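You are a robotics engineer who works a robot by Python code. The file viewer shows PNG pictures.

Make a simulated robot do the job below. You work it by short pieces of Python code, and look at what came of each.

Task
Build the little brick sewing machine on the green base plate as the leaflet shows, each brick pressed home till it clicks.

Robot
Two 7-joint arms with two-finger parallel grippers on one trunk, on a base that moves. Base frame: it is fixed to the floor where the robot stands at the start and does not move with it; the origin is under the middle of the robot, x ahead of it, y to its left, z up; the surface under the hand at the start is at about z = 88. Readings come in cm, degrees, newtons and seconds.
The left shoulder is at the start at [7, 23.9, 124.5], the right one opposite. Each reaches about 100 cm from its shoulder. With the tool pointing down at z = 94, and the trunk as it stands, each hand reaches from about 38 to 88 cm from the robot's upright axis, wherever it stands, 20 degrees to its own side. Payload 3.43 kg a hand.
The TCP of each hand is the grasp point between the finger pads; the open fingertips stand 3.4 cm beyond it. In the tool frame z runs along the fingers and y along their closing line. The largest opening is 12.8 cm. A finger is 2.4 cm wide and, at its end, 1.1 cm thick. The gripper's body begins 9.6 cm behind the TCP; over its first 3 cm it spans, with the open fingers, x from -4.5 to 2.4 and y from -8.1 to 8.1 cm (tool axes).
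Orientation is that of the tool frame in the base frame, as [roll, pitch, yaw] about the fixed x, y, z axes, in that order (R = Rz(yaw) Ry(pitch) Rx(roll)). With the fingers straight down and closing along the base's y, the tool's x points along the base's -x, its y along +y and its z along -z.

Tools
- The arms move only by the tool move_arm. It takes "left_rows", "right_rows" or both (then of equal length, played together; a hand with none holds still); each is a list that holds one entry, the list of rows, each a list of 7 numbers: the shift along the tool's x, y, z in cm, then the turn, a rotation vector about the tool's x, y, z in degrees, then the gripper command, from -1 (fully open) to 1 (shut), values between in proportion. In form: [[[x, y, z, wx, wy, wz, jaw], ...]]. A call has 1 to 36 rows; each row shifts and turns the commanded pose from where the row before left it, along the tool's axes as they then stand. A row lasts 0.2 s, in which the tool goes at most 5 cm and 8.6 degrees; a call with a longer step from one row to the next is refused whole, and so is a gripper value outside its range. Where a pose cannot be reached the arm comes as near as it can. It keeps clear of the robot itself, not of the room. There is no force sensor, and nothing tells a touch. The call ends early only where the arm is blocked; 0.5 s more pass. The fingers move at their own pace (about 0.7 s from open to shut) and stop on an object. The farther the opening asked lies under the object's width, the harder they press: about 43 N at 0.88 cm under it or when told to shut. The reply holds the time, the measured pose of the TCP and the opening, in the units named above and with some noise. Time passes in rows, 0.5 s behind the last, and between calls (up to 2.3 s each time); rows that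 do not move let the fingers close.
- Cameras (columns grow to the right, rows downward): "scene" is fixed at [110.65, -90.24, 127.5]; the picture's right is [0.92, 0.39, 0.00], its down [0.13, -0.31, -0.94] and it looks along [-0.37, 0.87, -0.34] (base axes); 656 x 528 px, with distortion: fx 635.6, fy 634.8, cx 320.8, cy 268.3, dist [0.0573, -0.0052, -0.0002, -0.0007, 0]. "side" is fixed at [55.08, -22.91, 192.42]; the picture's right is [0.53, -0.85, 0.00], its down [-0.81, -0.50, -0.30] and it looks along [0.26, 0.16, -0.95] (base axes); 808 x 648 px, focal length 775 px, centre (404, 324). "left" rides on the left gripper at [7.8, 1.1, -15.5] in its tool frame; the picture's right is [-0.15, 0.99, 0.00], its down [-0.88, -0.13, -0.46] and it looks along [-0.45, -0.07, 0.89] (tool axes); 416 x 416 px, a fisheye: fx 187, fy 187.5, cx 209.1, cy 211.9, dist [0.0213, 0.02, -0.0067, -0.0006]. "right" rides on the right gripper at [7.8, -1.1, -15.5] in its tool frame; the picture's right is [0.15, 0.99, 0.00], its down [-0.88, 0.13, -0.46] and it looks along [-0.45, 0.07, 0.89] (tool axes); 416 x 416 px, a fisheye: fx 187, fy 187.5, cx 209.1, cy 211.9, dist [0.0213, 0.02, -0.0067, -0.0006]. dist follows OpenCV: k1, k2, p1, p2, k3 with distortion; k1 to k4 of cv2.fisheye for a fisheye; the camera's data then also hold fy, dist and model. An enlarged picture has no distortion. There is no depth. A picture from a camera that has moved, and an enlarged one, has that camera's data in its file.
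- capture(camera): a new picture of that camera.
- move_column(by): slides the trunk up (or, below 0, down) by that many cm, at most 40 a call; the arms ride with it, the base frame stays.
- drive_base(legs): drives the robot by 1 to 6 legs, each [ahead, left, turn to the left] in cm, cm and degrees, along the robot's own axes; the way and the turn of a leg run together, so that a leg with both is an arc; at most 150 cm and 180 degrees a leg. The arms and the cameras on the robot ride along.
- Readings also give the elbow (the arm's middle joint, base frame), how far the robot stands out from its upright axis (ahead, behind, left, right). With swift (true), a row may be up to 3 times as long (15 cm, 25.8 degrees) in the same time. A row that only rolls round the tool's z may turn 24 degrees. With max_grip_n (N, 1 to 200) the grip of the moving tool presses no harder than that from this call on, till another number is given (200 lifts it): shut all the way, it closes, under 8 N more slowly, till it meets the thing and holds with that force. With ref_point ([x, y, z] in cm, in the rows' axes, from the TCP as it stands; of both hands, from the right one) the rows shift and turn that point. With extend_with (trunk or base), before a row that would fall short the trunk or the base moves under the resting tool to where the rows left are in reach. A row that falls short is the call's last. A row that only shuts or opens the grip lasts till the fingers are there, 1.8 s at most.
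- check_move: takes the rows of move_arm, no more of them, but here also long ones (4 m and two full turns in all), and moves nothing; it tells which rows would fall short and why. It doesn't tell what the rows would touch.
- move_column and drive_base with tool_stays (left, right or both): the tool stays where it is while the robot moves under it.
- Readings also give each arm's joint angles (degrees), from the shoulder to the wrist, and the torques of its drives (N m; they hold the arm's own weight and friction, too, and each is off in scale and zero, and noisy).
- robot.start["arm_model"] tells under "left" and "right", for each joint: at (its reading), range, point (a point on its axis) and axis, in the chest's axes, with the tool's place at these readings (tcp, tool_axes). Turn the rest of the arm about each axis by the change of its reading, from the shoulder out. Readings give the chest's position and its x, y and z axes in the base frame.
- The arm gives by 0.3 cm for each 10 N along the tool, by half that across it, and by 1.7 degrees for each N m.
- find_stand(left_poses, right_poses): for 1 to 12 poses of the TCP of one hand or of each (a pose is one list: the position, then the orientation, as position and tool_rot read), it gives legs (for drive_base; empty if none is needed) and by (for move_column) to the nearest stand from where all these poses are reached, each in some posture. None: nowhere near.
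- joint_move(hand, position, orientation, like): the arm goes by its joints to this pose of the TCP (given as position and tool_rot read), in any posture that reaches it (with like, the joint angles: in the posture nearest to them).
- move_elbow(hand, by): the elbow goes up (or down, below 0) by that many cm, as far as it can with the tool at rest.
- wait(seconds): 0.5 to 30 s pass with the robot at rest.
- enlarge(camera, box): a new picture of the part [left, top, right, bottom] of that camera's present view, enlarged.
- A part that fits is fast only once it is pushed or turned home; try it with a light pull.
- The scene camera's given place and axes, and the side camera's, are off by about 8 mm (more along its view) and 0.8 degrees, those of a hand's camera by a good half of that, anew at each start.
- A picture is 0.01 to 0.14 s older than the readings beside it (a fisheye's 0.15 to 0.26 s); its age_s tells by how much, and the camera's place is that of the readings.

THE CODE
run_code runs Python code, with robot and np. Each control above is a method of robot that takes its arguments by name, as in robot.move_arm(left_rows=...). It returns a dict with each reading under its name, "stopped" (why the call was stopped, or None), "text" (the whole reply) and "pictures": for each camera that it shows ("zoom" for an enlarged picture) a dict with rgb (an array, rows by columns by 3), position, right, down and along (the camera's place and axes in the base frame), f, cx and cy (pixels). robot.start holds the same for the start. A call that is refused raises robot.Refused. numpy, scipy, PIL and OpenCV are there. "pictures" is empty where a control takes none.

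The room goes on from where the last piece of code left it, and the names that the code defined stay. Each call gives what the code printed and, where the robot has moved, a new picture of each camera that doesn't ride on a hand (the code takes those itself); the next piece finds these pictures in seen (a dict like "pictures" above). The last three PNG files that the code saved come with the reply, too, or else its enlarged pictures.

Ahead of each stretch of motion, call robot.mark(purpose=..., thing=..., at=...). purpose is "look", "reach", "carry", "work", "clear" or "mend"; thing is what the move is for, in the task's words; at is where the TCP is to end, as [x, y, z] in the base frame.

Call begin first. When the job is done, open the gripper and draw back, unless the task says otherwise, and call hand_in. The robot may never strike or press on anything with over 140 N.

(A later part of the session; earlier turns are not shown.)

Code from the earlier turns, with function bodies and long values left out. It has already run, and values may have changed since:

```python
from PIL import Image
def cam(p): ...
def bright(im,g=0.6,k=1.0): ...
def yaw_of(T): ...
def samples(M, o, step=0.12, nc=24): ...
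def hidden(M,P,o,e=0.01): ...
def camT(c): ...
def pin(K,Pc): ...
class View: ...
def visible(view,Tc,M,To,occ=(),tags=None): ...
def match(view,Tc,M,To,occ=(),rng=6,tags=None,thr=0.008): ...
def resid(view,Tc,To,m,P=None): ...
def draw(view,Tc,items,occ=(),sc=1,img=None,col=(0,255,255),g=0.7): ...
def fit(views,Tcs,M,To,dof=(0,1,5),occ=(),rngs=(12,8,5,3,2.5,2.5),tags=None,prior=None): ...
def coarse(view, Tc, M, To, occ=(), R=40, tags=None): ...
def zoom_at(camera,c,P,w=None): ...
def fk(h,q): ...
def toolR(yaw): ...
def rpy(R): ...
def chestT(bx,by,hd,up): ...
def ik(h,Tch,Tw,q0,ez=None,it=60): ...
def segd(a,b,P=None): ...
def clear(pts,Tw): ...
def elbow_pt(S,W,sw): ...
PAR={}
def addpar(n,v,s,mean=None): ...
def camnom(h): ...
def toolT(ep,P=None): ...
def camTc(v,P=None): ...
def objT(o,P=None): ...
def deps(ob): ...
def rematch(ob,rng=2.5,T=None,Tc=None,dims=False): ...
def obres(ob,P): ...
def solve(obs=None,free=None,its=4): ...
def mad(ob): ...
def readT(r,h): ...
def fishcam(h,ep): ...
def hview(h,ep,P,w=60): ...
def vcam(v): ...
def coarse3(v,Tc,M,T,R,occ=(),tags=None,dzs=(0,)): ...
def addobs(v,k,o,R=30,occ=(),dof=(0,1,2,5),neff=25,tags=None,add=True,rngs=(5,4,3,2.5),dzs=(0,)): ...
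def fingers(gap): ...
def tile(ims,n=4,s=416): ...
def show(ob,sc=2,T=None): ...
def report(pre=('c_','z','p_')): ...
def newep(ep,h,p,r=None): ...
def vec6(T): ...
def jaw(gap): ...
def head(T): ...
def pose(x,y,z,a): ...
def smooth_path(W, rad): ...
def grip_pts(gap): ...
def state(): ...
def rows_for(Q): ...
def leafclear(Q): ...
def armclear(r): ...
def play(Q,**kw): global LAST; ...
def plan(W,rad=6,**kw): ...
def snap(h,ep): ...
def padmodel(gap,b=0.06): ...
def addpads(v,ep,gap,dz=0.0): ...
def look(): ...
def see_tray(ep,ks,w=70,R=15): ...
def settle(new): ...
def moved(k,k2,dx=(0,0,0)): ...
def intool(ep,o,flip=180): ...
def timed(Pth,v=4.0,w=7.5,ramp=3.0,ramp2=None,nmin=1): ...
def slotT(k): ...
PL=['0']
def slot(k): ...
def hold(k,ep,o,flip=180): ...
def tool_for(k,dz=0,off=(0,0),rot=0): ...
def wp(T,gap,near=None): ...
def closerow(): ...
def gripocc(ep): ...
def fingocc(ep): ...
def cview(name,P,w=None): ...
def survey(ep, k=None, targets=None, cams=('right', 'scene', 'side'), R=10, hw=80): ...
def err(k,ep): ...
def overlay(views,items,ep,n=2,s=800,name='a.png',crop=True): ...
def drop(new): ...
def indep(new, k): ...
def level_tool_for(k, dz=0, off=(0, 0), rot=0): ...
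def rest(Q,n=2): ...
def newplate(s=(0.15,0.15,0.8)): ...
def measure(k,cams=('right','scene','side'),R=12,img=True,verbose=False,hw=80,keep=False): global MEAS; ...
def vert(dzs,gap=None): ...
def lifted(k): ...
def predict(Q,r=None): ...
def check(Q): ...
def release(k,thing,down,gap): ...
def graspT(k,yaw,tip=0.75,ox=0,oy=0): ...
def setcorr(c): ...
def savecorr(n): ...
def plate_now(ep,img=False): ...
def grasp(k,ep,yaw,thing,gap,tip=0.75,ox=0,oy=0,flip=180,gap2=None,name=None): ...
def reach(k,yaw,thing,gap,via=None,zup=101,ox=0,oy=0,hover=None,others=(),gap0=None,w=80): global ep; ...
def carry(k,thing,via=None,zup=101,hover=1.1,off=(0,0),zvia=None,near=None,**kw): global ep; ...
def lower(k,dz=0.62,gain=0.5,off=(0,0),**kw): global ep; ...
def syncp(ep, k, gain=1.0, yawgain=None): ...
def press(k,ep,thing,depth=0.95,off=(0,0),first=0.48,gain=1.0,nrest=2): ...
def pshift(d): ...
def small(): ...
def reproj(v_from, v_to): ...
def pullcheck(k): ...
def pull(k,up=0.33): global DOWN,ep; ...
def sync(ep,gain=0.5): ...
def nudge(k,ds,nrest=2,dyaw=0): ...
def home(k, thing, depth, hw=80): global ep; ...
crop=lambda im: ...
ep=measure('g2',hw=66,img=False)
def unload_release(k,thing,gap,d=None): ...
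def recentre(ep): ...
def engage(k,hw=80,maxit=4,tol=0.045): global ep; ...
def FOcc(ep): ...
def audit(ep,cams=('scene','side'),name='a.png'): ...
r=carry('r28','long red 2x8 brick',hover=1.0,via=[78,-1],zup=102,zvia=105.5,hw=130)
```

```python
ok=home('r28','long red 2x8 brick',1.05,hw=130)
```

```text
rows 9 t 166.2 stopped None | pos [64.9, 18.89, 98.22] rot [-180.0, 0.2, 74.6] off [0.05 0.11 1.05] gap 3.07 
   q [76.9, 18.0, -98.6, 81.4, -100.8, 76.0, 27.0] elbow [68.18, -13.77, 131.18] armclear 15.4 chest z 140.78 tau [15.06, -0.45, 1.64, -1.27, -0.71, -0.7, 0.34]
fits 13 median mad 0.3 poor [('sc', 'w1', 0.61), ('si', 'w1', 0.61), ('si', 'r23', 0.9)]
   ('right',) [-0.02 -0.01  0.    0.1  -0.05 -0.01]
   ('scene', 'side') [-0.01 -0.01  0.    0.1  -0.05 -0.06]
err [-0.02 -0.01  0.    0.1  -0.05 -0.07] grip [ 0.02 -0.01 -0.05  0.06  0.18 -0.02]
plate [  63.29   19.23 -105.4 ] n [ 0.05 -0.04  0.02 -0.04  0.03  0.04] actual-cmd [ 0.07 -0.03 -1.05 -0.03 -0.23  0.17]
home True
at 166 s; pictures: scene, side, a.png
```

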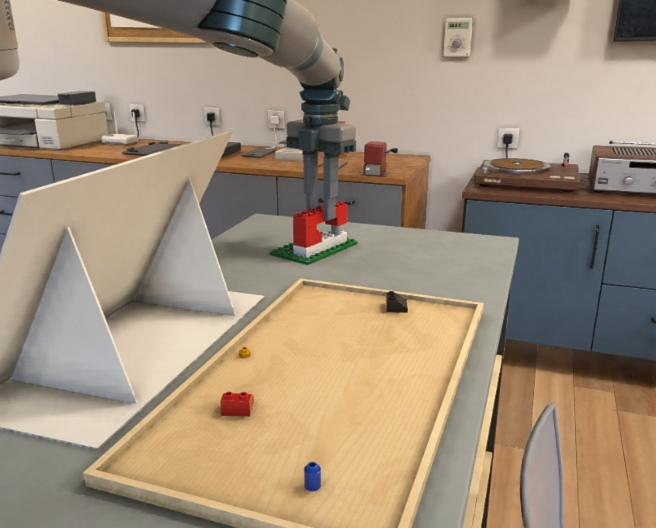

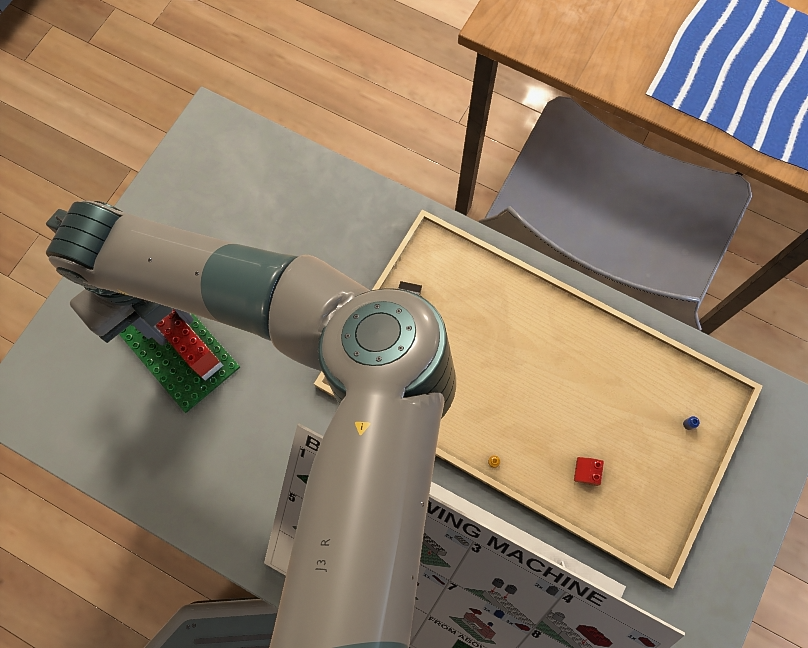

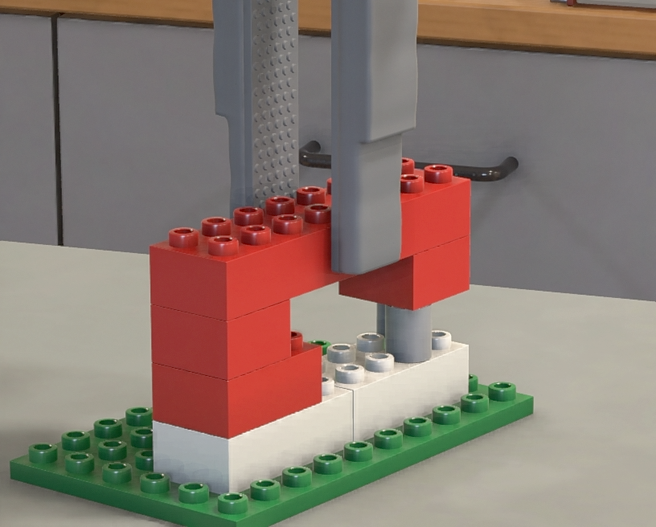

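```python
res=pull('r28',0.3)
import shutil; shutil.copy('a.png','b.png')
if res['scene'][0]>0.1 and res['right'][1][0]>0.985 and res['right'][1][1:]==(0,0):
    r=release('r28','long red 2x8 brick',0.3,5.2)
    r=reach('blue',74.6,'blue round brick',3.6,others=(),via=[79,-2],zup=105,w=70)
```

```text
rows 6 t 167.5 stopped None | pos [64.84, 18.77, 98.36] rot [179.9, 0.2, 74.6] off [-0.01 -0.01 -0.15] gap 3.07 
   q [77.3, 18.3, -98.5, 82.5, -100.9, 76.3, 27.7] elbow [68.07, -13.91, 131.41] armclear 15.5 chest z 140.61 tau [27.84, -1.99, 9.21, 0.13, -0.16, 0.1, 0.13]
scene plate moved in picture by (1, -8) px = up 0.27 cm corr 0.975
right plate moved in picture by (0, 0) px  corr 0.996
rows 4 t 168.6 stopped None | pos [64.72, 18.92, 98.26] rot [-180.0, 0.2, 74.6] off [-0.13  0.14  0.05] gap 5.16 
   q [77.0, 18.1, -98.6, 82.1, -100.9, 76.1, 27.6] elbow [68.02, -13.75, 130.8] armclear 15.3 chest z 140.61 tau [26.42, -1.2, 9.51, 0.86, 0.07, 0.14, 0.12]
rows 29 hand-leaflet 10.2 arm axis-leaflet 15.4 pred q [  70.   76. -101.   66.  -81.   60.  -50.] elbow [ 63. -55. 135.] | every row is in reach
rows 29 t 175.2 stopped None | pos [91.24, -45.63, 95.41] rot [179.9, 0.1, 74.3] off [-0.05  0.02  0.08] gap 3.68 
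   q [67.1, 76.9, -97.0, 68.1, -83.7, 60.7, -48.4] elbow [62.8, -55.53, 135.35] armclear 18.5 chest z 140.78 tau [13.29, 8.65, 8.24, -1.72, -0.25, 0.27, 0.11]
blue [-0.01  0.03  0.11] 0.43 120
mad [0.44]
o_blue [ 91.29 -45.65   0.  ] [0.02 0.02 0.  ]
n_R59 [ 0.01  0.01  0.03 -0.   -0.01  0.  ] [0.03 0.02 0.05 0.06 0.06 0.06]
actual-cmd [-0.07 -0.06 -0.1  -0.11 -0.17  0.3 ]
brick in tool [0.09 0.05 6.71] yaw diff 15.698284413353107
plate [  63.22   19.27 -105.4 ] [('si', 'plate', 0.34), ('si', 'w1', 0.75), ('si', 'w2', 0.82), ('si', 'r23', 1.04), ('si', 'rb', 0.48), ('si', 'r28', 0.54)]
at 175 s; pictures: scene, side, b.png, a.png
```

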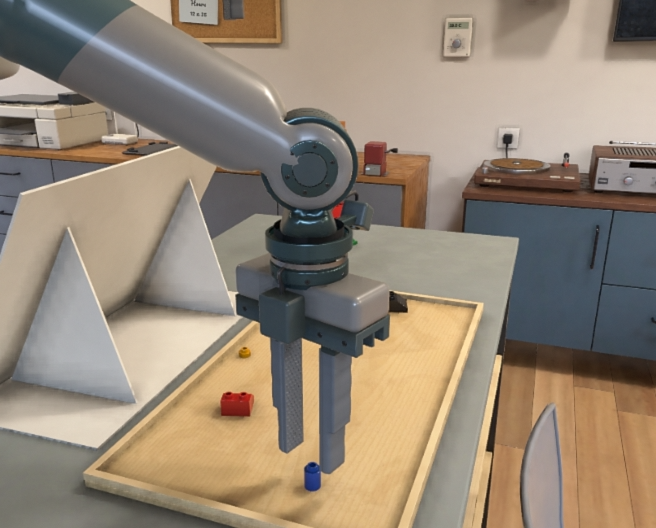

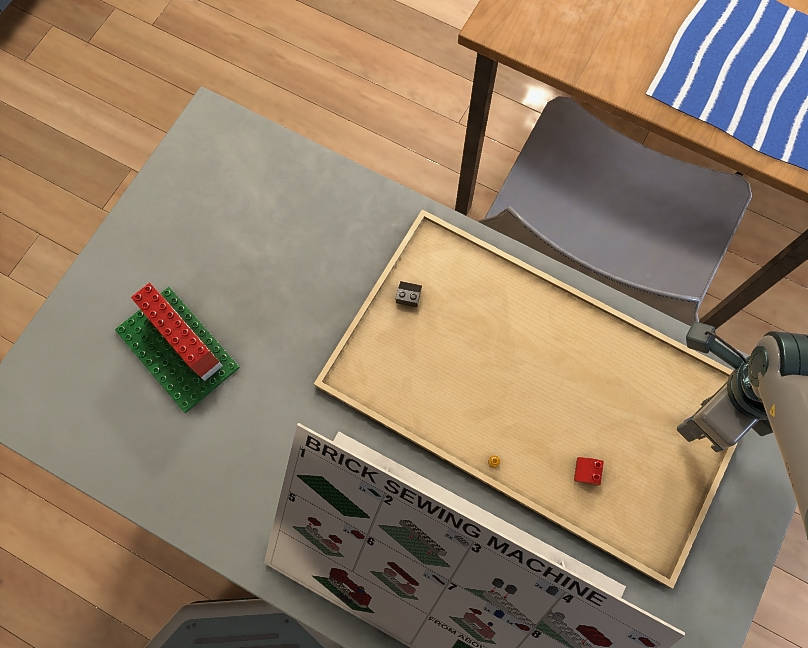

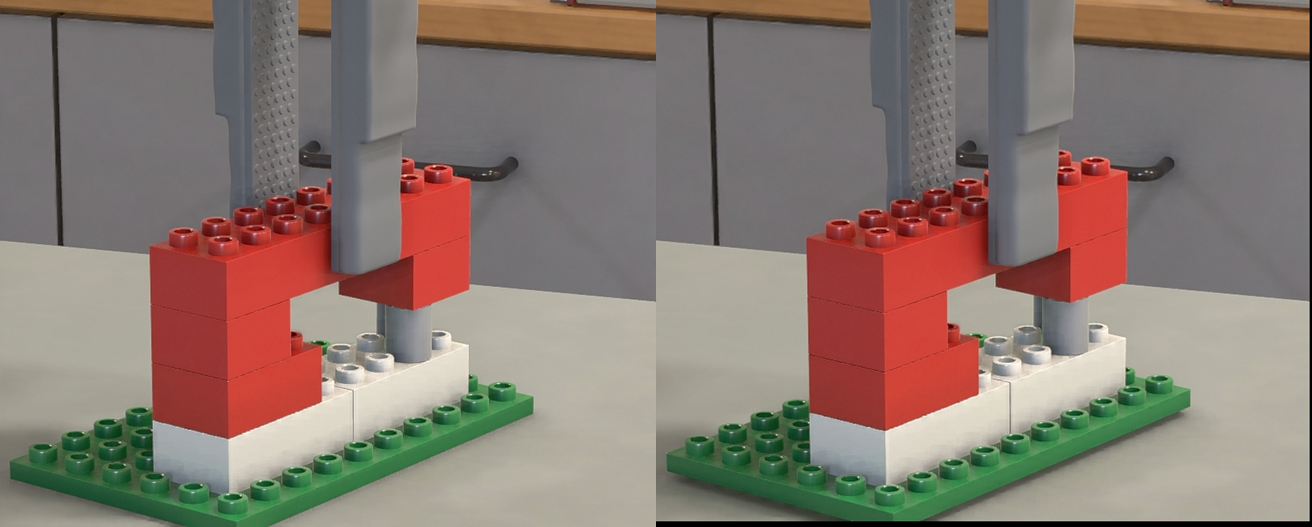

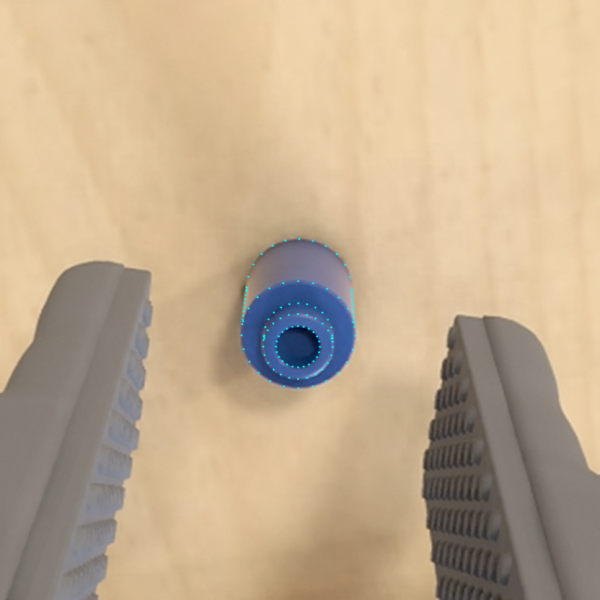

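```python
r=grasp('blue',ep,74.6,'blue round brick',3.6,gap2=3.0)
assert 1.2<r['right_finger_gap']<1.7
r=carry('blue','blue round brick',hover=0.95,via=[78,-3],zup=102,zvia=107,hw=70)
```

```text
corr blue [-0.13  0.01  0.14] [ 0.33 -0.1   0.09]
rows 8 t 177.1 stopped None | pos [91.18, -45.65, 92.93] rot [-179.9, 0.1, 74.8] off [-0.11 -0.    0.06] gap 1.4 
   q [68.3, 75.0, -102.4, 65.6, -80.5, 57.4, -50.5] elbow [63.16, -54.64, 134.42] armclear 17.5 chest z 140.39 tau [13.63, 7.9, 7.18, -1.76, -0.21, 0.14, 0.23]
rows 29 hand-leaflet 8.7 arm axis-leaflet 16.3 pred q [  80.   23.  -99.   93. -100.   78.   33.] elbow [ 70. -17. 133.] | every row is in reach
rows 29 t 183.7 stopped None | pos [62.89, 15.32, 101.29] rot [180.0, 0.1, 74.4] off [-0.04  0.12 -0.05] gap 1.4 
   q [79.4, 23.3, -98.0, 93.8, -101.0, 78.7, 33.8] elbow [69.69, -17.34, 132.5] armclear 16.3 chest z 140.37 tau [25.8, -0.95, 8.97, 1.27, -0.29, 0.06, 0.11]
fits 19 median mad 0.48 poor [('sc', 'w1', 0.73), ('sc', 'r28', 0.56), ('sc', 'blue', 0.67), ('si', 'w1', 0.65), ('si', 'r23', 0.93), ('si', 'rb', 0.57), ('si', 'r28', 0.62), ('si', 'blue', 0.7)]
   ('right',) [-0.29 -0.06  0.91  0.29  0.18 -0.21]
   ('scene', 'side') [-0.21 -0.01  0.82  0.29  0.18 -0.25]
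err [-0.24 -0.04  0.79  0.29  0.18 -0.23] grip [-0.05  0.01 -0.15  0.3   0.23  0.  ]
plate [  63.22   19.26 -105.46] n [ 0.08 -0.01 -0.03  0.05  0.07  0.06] actual-cmd [ 0.19 -0.04  0.    0.01 -0.05  0.29]
at 184 s; pictures: scene, side, a.png
```

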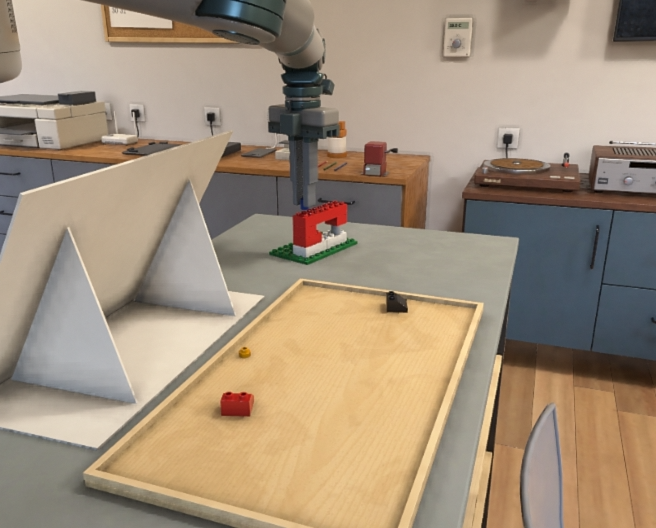

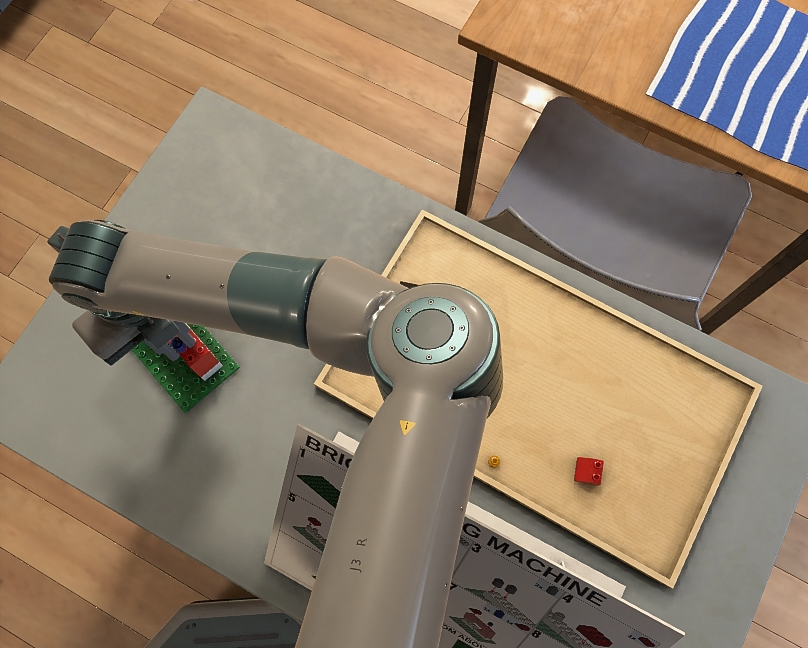

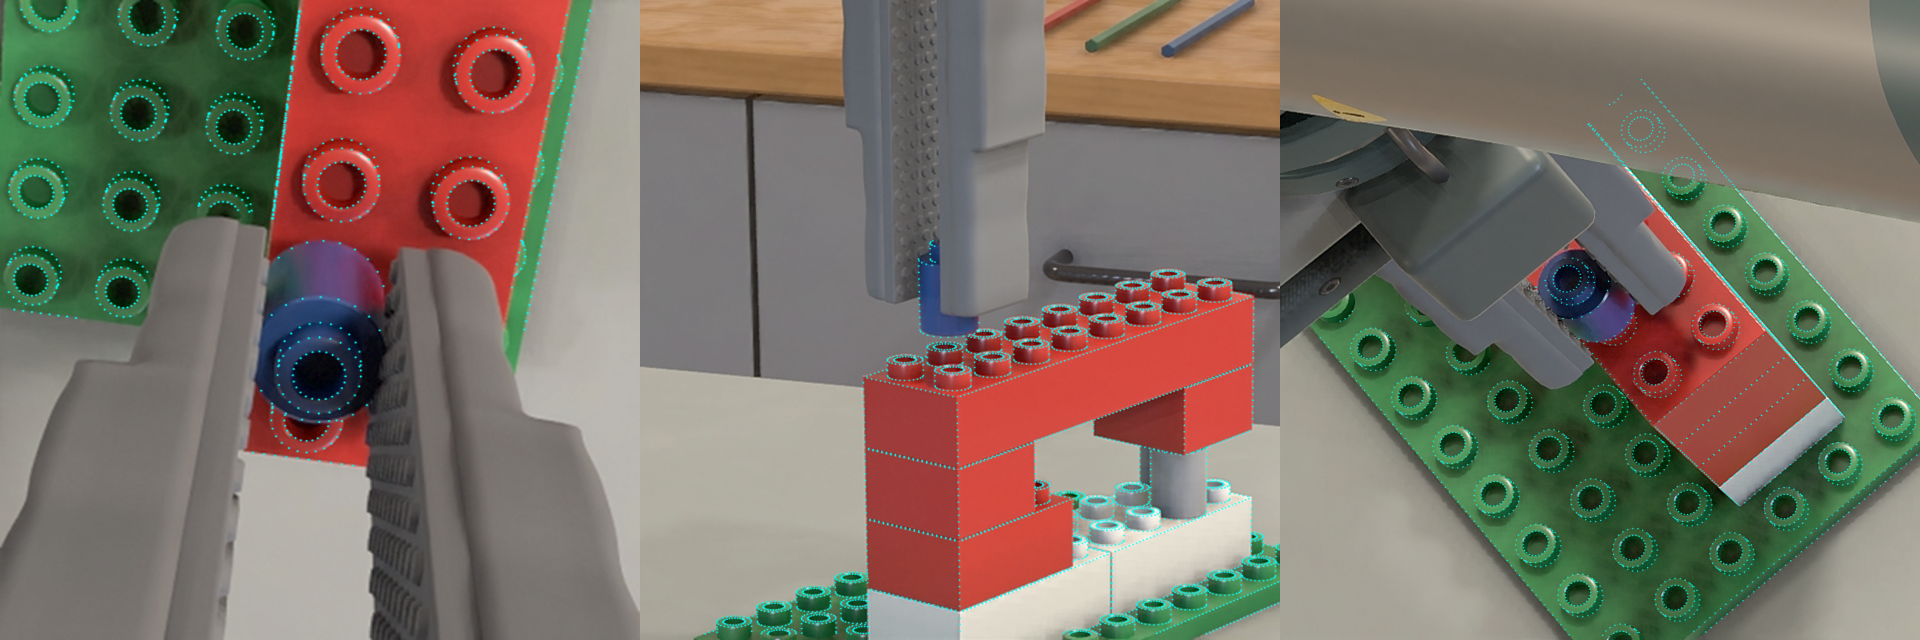

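```python
ok=engage('blue',hw=70)
if ok: ok=home('blue','blue round brick',0.45,hw=70)
```

```text
rows 6 t 185.0 stopped None | pos [62.86, 15.08, 100.78] rot [-179.9, 0.1, 74.4] off [-0.04 -0.   -0.07] gap 1.4 
   q [79.0, 23.4, -98.2, 93.7, -101.3, 78.4, 33.7] elbow [69.56, -17.31, 132.16] armclear 15.9 chest z 140.37 tau [25.3, -1.62, 9.16, 0.25, -0.23, 0.06, 0.11]
fits 19 median mad 0.41 poor [('sc', 'w1', 0.57), ('si', 'w1', 0.94), ('si', 'r23', 0.61)]
   ('right',) [-0.07  0.02  0.54  0.32  0.04 -0.26]
   ('scene', 'side') [-0.02  0.    0.37  0.32  0.04 -0.35]
err [-0.01  0.02  0.38  0.32  0.04 -0.33] grip [-0.06 -0.01 -0.12  0.26  0.17 -0.  ]
plate [  63.24   19.25 -105.34] n [ 0.09  0.05 -0.09 -0.04  0.04  0.06] actual-cmd [ 0.07  0.05 -0.04 -0.06 -0.13  0.27]
rows 5 t 186.1 stopped None | pos [62.82, 15.06, 100.76] rot [180.0, 0.0, 74.4] off [-0.06 -0.02 -0.  ] gap 1.4 
   q [79.0, 23.5, -98.2, 94.0, -101.5, 78.3, 33.9] elbow [69.51, -17.39, 132.1] armclear 15.9 chest z 140.37 tau [23.88, -1.0, 8.5, 0.5, 0.0, 0.17, 0.11]
fits 19 median mad 0.41 poor [('sc', 'w1', 0.65), ('si', 'w1', 0.78), ('si', 'r23', 0.99), ('si', 'rb', 0.67)]
   ('right',) [-0.07 -0.01  0.48  0.33  0.21 -0.31]
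   ('scene', 'side') [-0.02 -0.01  0.32  0.33  0.21 -0.31]
err [-0.01 -0.01  0.34  0.33  0.21 -0.33] grip [-0.07 -0.01 -0.1   0.26  0.18 -0.  ]
plate [  63.22   19.25 -105.34] n [ 0.03  0.04 -0.06 -0.07  0.04  0.11] actual-cmd [ 0.05  0.02 -0.06 -0.07  0.03  0.27]
engaged
rows 6 t 187.4 stopped None | pos [62.81, 15.22, 100.57] rot [179.9, 0.1, 74.3] off [-0.07  0.14  0.53] gap 1.4 
   q [78.6, 23.3, -98.3, 93.4, -101.7, 78.1, 33.6] elbow [69.68, -17.2, 131.68] armclear 15.5 chest z 140.3 tau [21.18, -1.08, 6.2, 0.48, -0.2, -0.12, 0.26]
fits 18 median mad 0.385 poor [('sc', 'w1', 0.72), ('si', 'r23', 0.74), ('si', 'rb', 0.99), ('si', 'r28', 0.88)]
   ('right',) [-0.07 -0.02  0.16  0.36  0.08 -0.31]
   ('scene', 'side') [ 0.05 -0.01  0.15  0.36  0.08 -0.33]
err [-0.01 -0.01  0.02  0.36  0.08 -0.34] grip [-0.06 -0.01 -0.11  0.24  0.14 -0.  ]
plate [  63.23   19.24 -105.34] n [-0.06  0.07  0.05  0.04  0.03  0.03] actual-cmd [ 0.05  0.02 -0.47 -0.12 -0.06  0.28]
home True
at 187 s; pictures: scene, side, a.png
```

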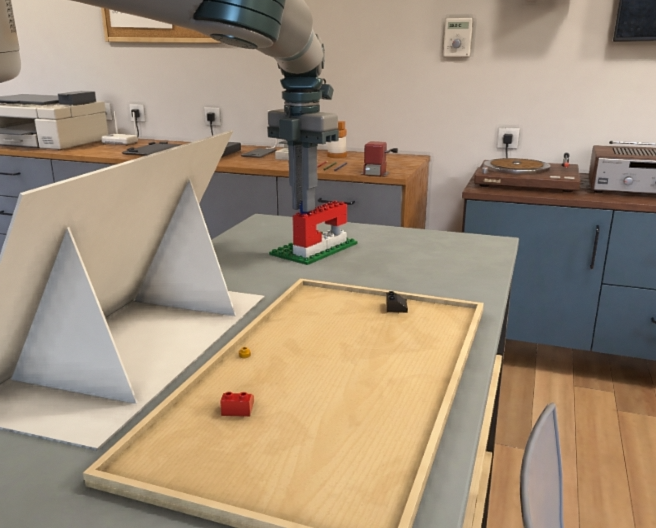

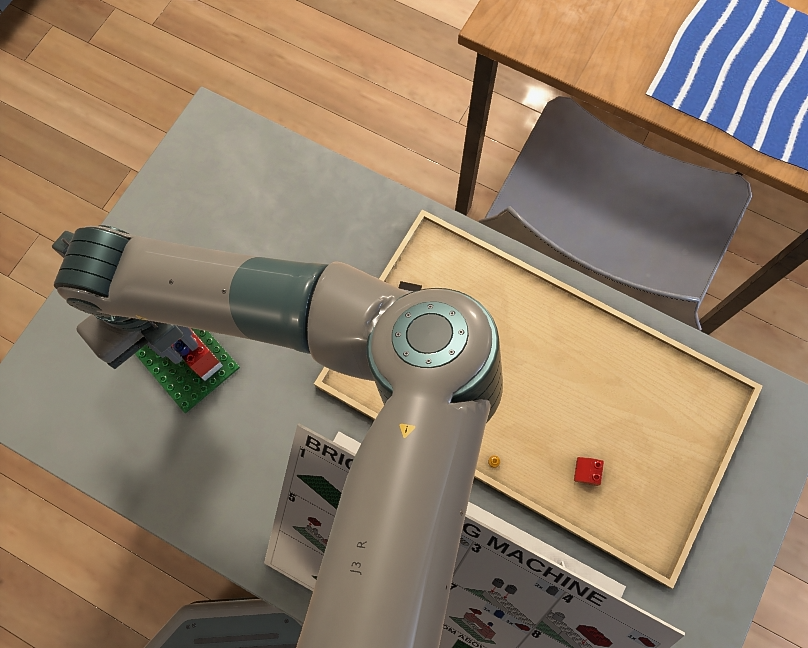

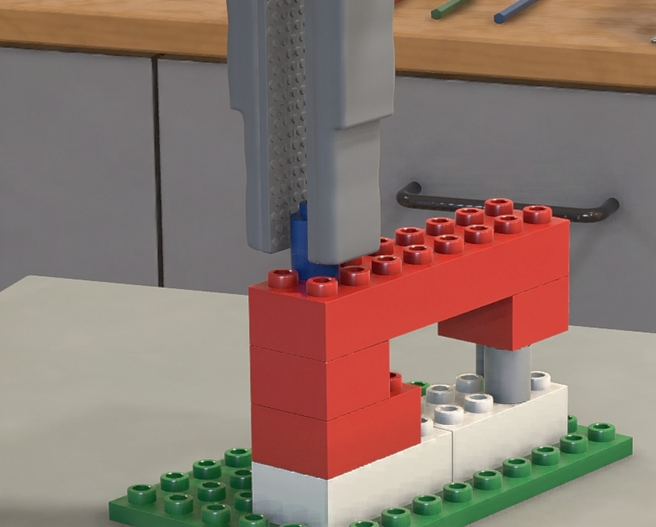

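```python
res=pull('blue',0.22)
```

```text
rows 5 t 188.5 stopped None | pos [62.93, 15.05, 100.68] rot [-180.0, 0.2, 74.4] off [ 0.05 -0.03 -0.05] gap 1.4 
   q [78.8, 23.3, -98.2, 93.7, -101.5, 78.3, 33.8] elbow [69.26, -17.2, 131.97] armclear 15.7 chest z 140.28 tau [26.7, -1.13, 9.21, 0.83, -0.2, 0.13, 0.11]
scene plate moved in picture by (-2, -3) px = up 0.10 cm corr 0.932
right plate moved in picture by (-1, 2) px  corr 0.967
at 189 s; pictures: scene, side, a.png
```

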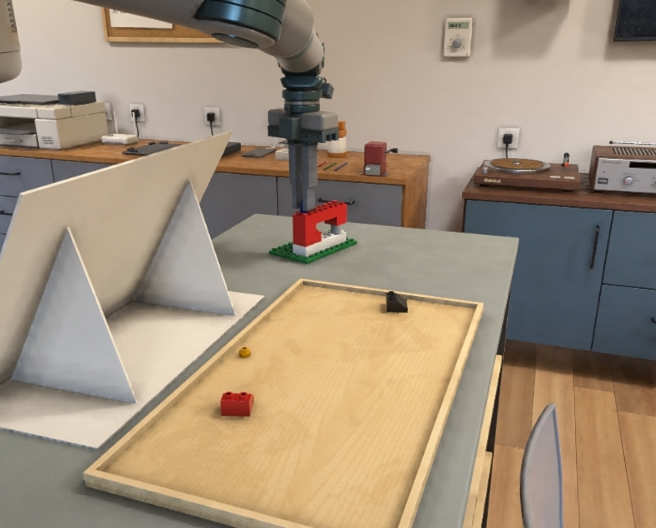

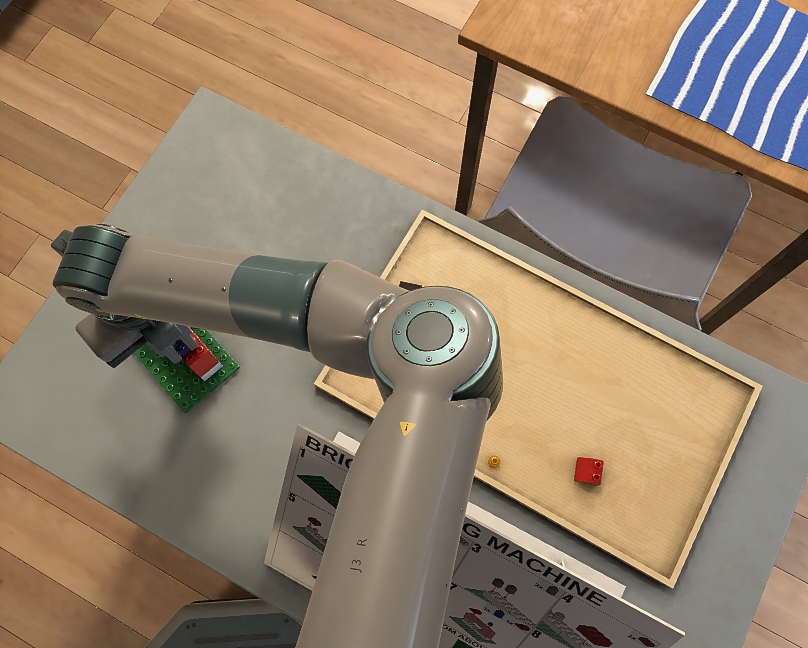

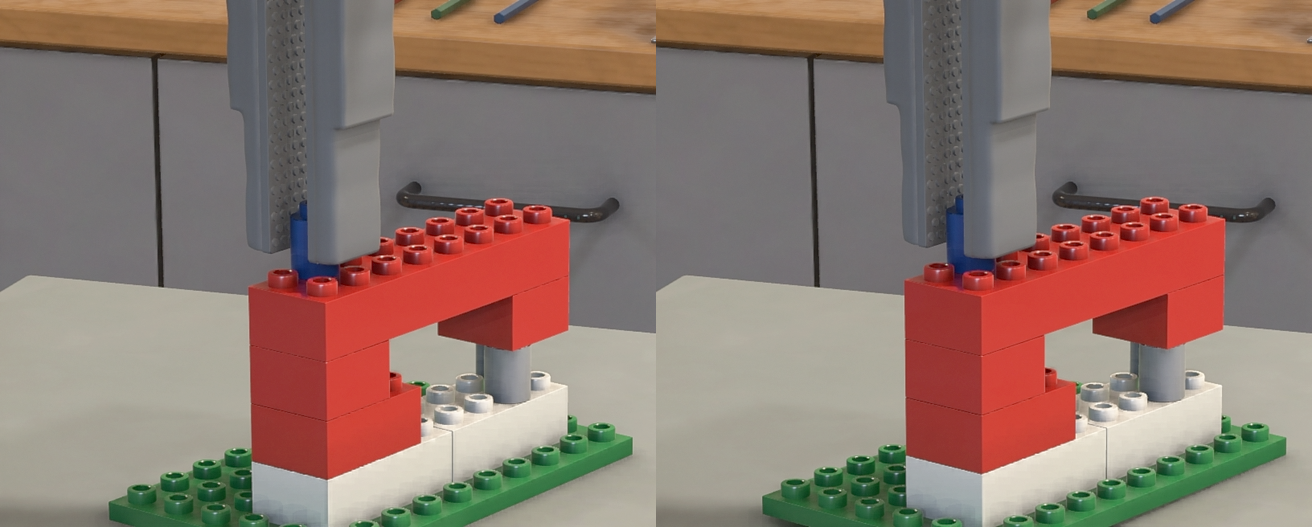

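```python
robot.mark(purpose='work',thing='blue round brick',at=[float(t) for t in level_tool_for('blue',0)[:3,3]])
r=play(vert([-0.22,-0.45,-0.69,-0.69,-0.69]))
ep=measure('blue',hw=70,img=False); small(); shutil.copy('a.png','b.png')
if abs(err('blue',ep)[2])<0.06:
    recentre(ep); r=unload_release('blue','blue round brick',4.0)
    r=reach('rs',PAR['o_rs'][2],'red slope brick',5.0,others=('yel',),via=[79,-3],zup=107,w=85)
```

```text
rows 5 t 189.7 stopped None | pos [62.9, 15.22, 100.56] rot [179.9, 0.1, 74.4] off [0.02 0.14 0.52] gap 1.4 
   q [78.6, 23.2, -98.2, 93.2, -101.7, 78.2, 33.5] elbow [69.57, -16.93, 131.92] armclear 15.5 chest z 140.31 tau [21.59, -2.35, 6.96, 0.37, -0.33, -0.51, 0.11]
fits 18 median mad 0.43 poor [('sc', 'w1', 0.72), ('si', 'r23', 0.74), ('si', 'rb', 1.0), ('si', 'r28', 0.81)]
   ('right',) [-0.07 -0.01  0.15  0.37  0.06 -0.26]
   ('scene', 'side') [ 0.18  0.    0.48  0.37  0.06 -0.26]
err [-0.01 -0.01  0.01  0.37  0.06 -0.3 ] grip [-0.07 -0.01 -0.1   0.26  0.14 -0.  ]
plate [  63.24   19.26 -105.35] n [0.04 0.07 0.01 0.   0.07 0.05] actual-cmd [ 0.08  0.03 -0.46 -0.11 -0.08  0.24]
corr plate [-0.06  0.08  0.09] [ 0.43 -0.07  0.24]
rows 3 t 190.6 stopped None | pos [62.96, 15.24, 100.45] rot [179.9, 0.2, 74.4] off [ 0.05  0.11 -0.05] gap 4.03 
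   q [78.7, 23.2, -98.2, 93.4, -101.6, 78.3, 33.7] elbow [69.57, -16.93, 131.92] armclear 15.6 chest z 140.31 tau [26.55, -0.43, 9.28, 1.05, -0.26, 0.08, 0.19]
rows 25 hand-leaflet 6.7 arm axis-leaflet 13.6 pred q [  73.   83. -106.  100.  -99.   58.  -54.] elbow [ 60. -59. 137.] | every row is in reach
rows 25 t 196.5 stopped None | pos [78.29, -36.95, 95.37] rot [-180.0, 0.4, 110.0] off [-0.16  0.08  0.04] gap 4.9 
   q [68.2, 83.2, -101.3, 101.5, -100.6, 58.5, -52.6] elbow [59.81, -58.93, 137.31] armclear 13.4 chest z 140.89 tau [10.45, 6.69, 8.48, 0.11, -0.2, 0.15, 0.32]
rs [-0.07  0.1   0.1 ] 0.29 255
yel [-0.08  0.11  0.  ] 0.39 119
mad [0.29, 0.37]
o_rs [ 78.44 -37.03 110.14] [0.02 0.02 0.11]
n_R66 [-0.1   0.02  0.07 -0.01 -0.02 -0.  ] [0.02 0.02 0.02 0.06 0.06 0.03]
actual-cmd [ 0.05 -0.13 -0.02  0.04 -0.4   0.06]
brick in tool [0.01 0.13 6.63] yaw diff 0.04170863790766077
plate [  63.24   19.32 -105.37] [('sc', 'plate', 0.39), ('sc', 'w1', 0.66), ('sc', 'w2', 0.46), ('sc', 'r23', 0.33), ('sc', 'r28', 0.52), ('sc', 'blue', 0.55), ('si', 'plate', 0.35), ('si', 'w1', 0.44), ('si', 'w2', 0.41), ('si', 'r23', 0.76), ('si', 'rb', 1.0), ('si', 'r28', 0.84), ('si', 'blue', 0.77)]
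at 196 s; pictures: scene, side, b.png, a.png
```

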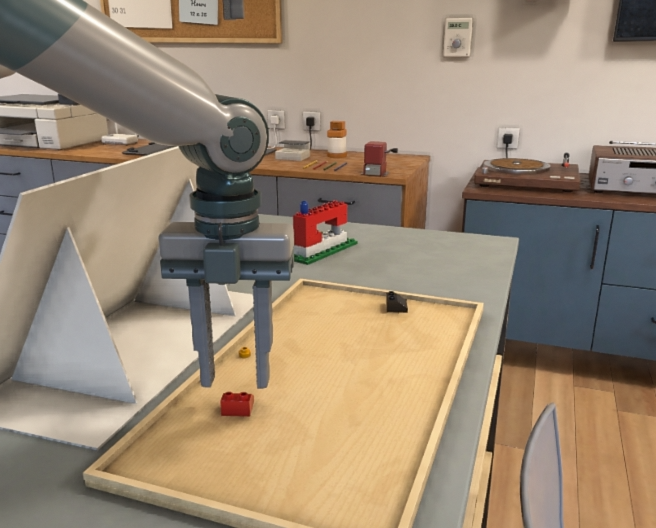

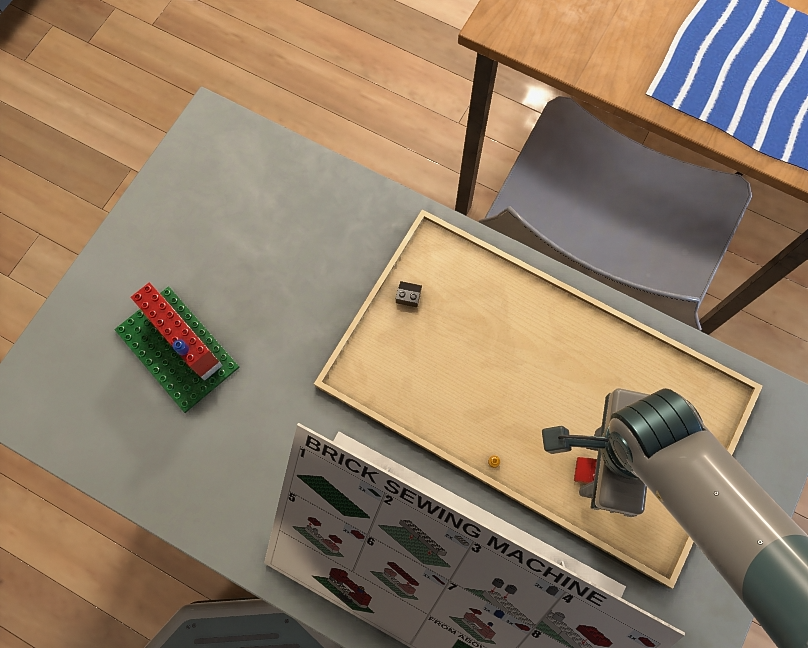

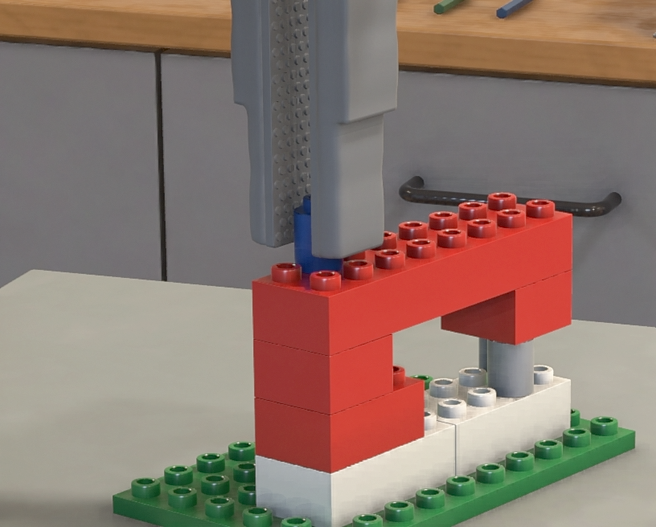

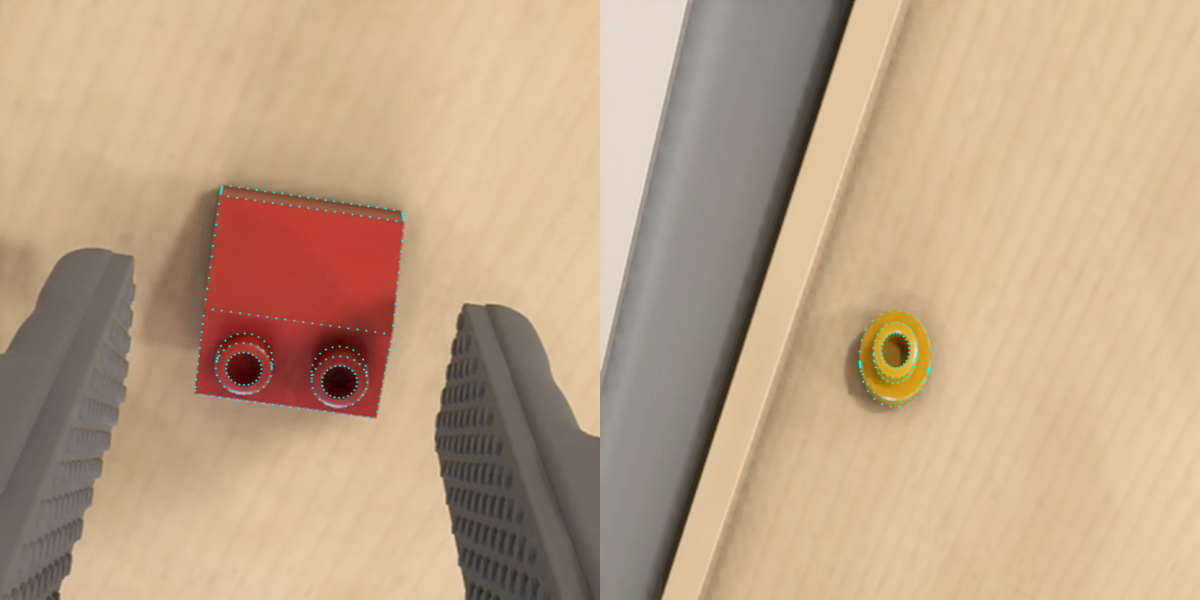

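```python
out=audit(ep)
p=robot.capture(camera='left')['pictures']['left']; c=cam(p)
z=zoom_at('left',c,objT(('plate',PL[0]))[:3,3]+[0,0,5],70)
Image.fromarray(bright(z['rgb'][::-1,::-1],0.7)).resize((900,900),Image.LANCZOS).save('b.png')
```

```text
plate [ 0.01 -0.01 -0.    0.03 -0.02 -0.01] n 3942 mad 0.28
w1 [ 0.02  0.02  0.04 -0.16 -0.41  0.01] n 280 mad 0.24
w2 [ 0.02  0.02  0.02 -0.07 -0.08 -0.04] n 500 mad 0.26
g1 [ 0.07  0.04  0.02 -0.03  0.02  0.01] n 54 mad 0.17
g2 [ 0.    0.01  0.   -0.01  0.03  0.01] n 10 mad 0.01
r23 [ 0.01  0.03  0.02 -0.18  0.31 -0.01] n 262 mad 0.16
ra [ 0.06  0.03  0.03 -0.18 -0.13  0.21] n 131 mad 0.12
rb [-0.01  0.04  0.04 -0.29  0.62 -0.02] n 181 mad 0.14
r28 [-0.01  0.    0.01  0.29 -0.06 -0.07] n 2297 mad 0.37
blue [-0.02 -0.02 -0.01 -0.03  0.02  0.01] n 223 mad 0.5
at 196 s; pictures: a.png, b.png
```

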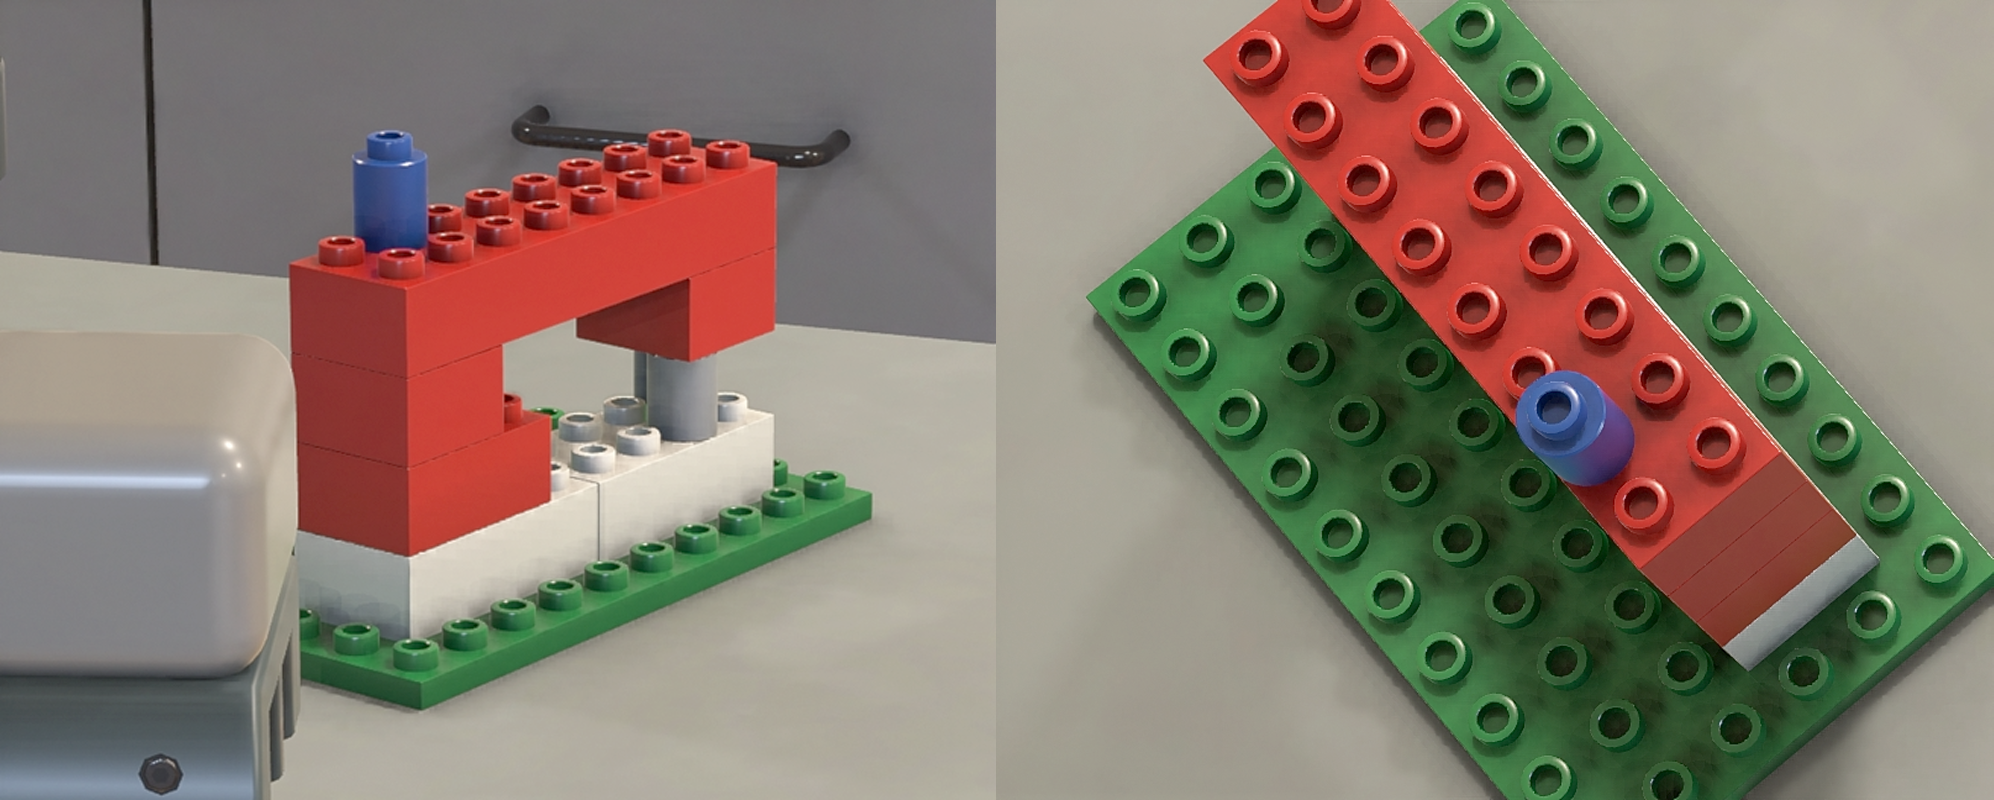

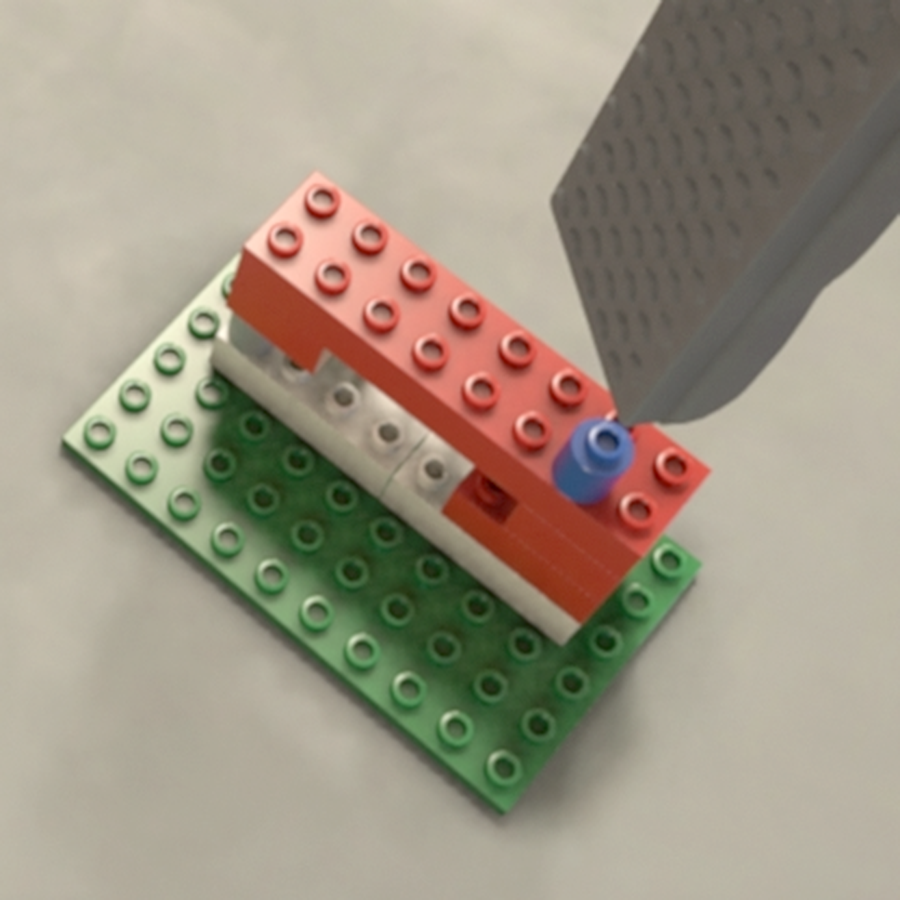

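```python
r=grasp('rs',ep,PAR['o_rs'][2],'red slope brick',5.0,gap2=4.6,tip=0.45,flip=0)
assert 2.8<r['right_finger_gap']<3.3
r=carry('rs','red slope brick',hover=0.95,via=[78,0],zup=102,zvia=107,hw=80)
```

```text
corr rs [-0.13  0.08  0.1 ] [ 0.23 -0.12  0.21]
rows 8 t 198.8 stopped None | pos [78.3, -37.0, 92.68] rot [-179.8, -0.3, 110.2] off [-0.14  0.03  0.1 ] gap 3.02 
   q [65.5, 81.3, -102.1, 98.6, -100.4, 54.7, -53.3] elbow [60.38, -57.95, 136.17] armclear 12.2 chest z 140.89 tau [10.12, 8.09, 7.04, 0.24, -0.03, 0.13, 0.17]
rows 28 hand-leaflet 7.6 arm axis-leaflet 12.4 pred q [  76.   12.  -93.   70. -101.   80.   21.] elbow [ 66. -10. 131.] | every row is in reach
rows 28 t 205.6 stopped None | pos [66.02, 23.47, 100.91] rot [180.0, 0.4, 74.7] off [-0.04 -0.06 -0.13] gap 3.02 
   q [76.4, 12.5, -92.5, 72.0, -101.1, 81.1, 21.9] elbow [66.33, -9.83, 130.8] armclear 16.0 chest z 140.84 tau [27.29, -1.6, 8.07, -0.09, -0.16, 0.09, 0.2]
fits 17 median mad 0.46 poor [('sc', 'r28', 0.59), ('sc', 'blue', 0.57), ('si', 'w2', 0.6)]
   ('right',) [-0.    0.02  0.83 -0.09  0.39  0.11]
   ('scene', 'side') [-0.02 -0.01  0.72 -0.09  0.39  0.02]
err [-0.04  0.01  0.74 -0.09  0.39  0.14] grip [-0.01  0.   -0.15 -0.11  0.    0.07]
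plate [  63.23   19.33 -105.46] n [ 0.11  0.02 -0.12  0.03  0.05  0.1 ] actual-cmd [ 0.   -0.    0.06  0.03 -0.38  0.02]
at 206 s; pictures: scene, side, a.png
```

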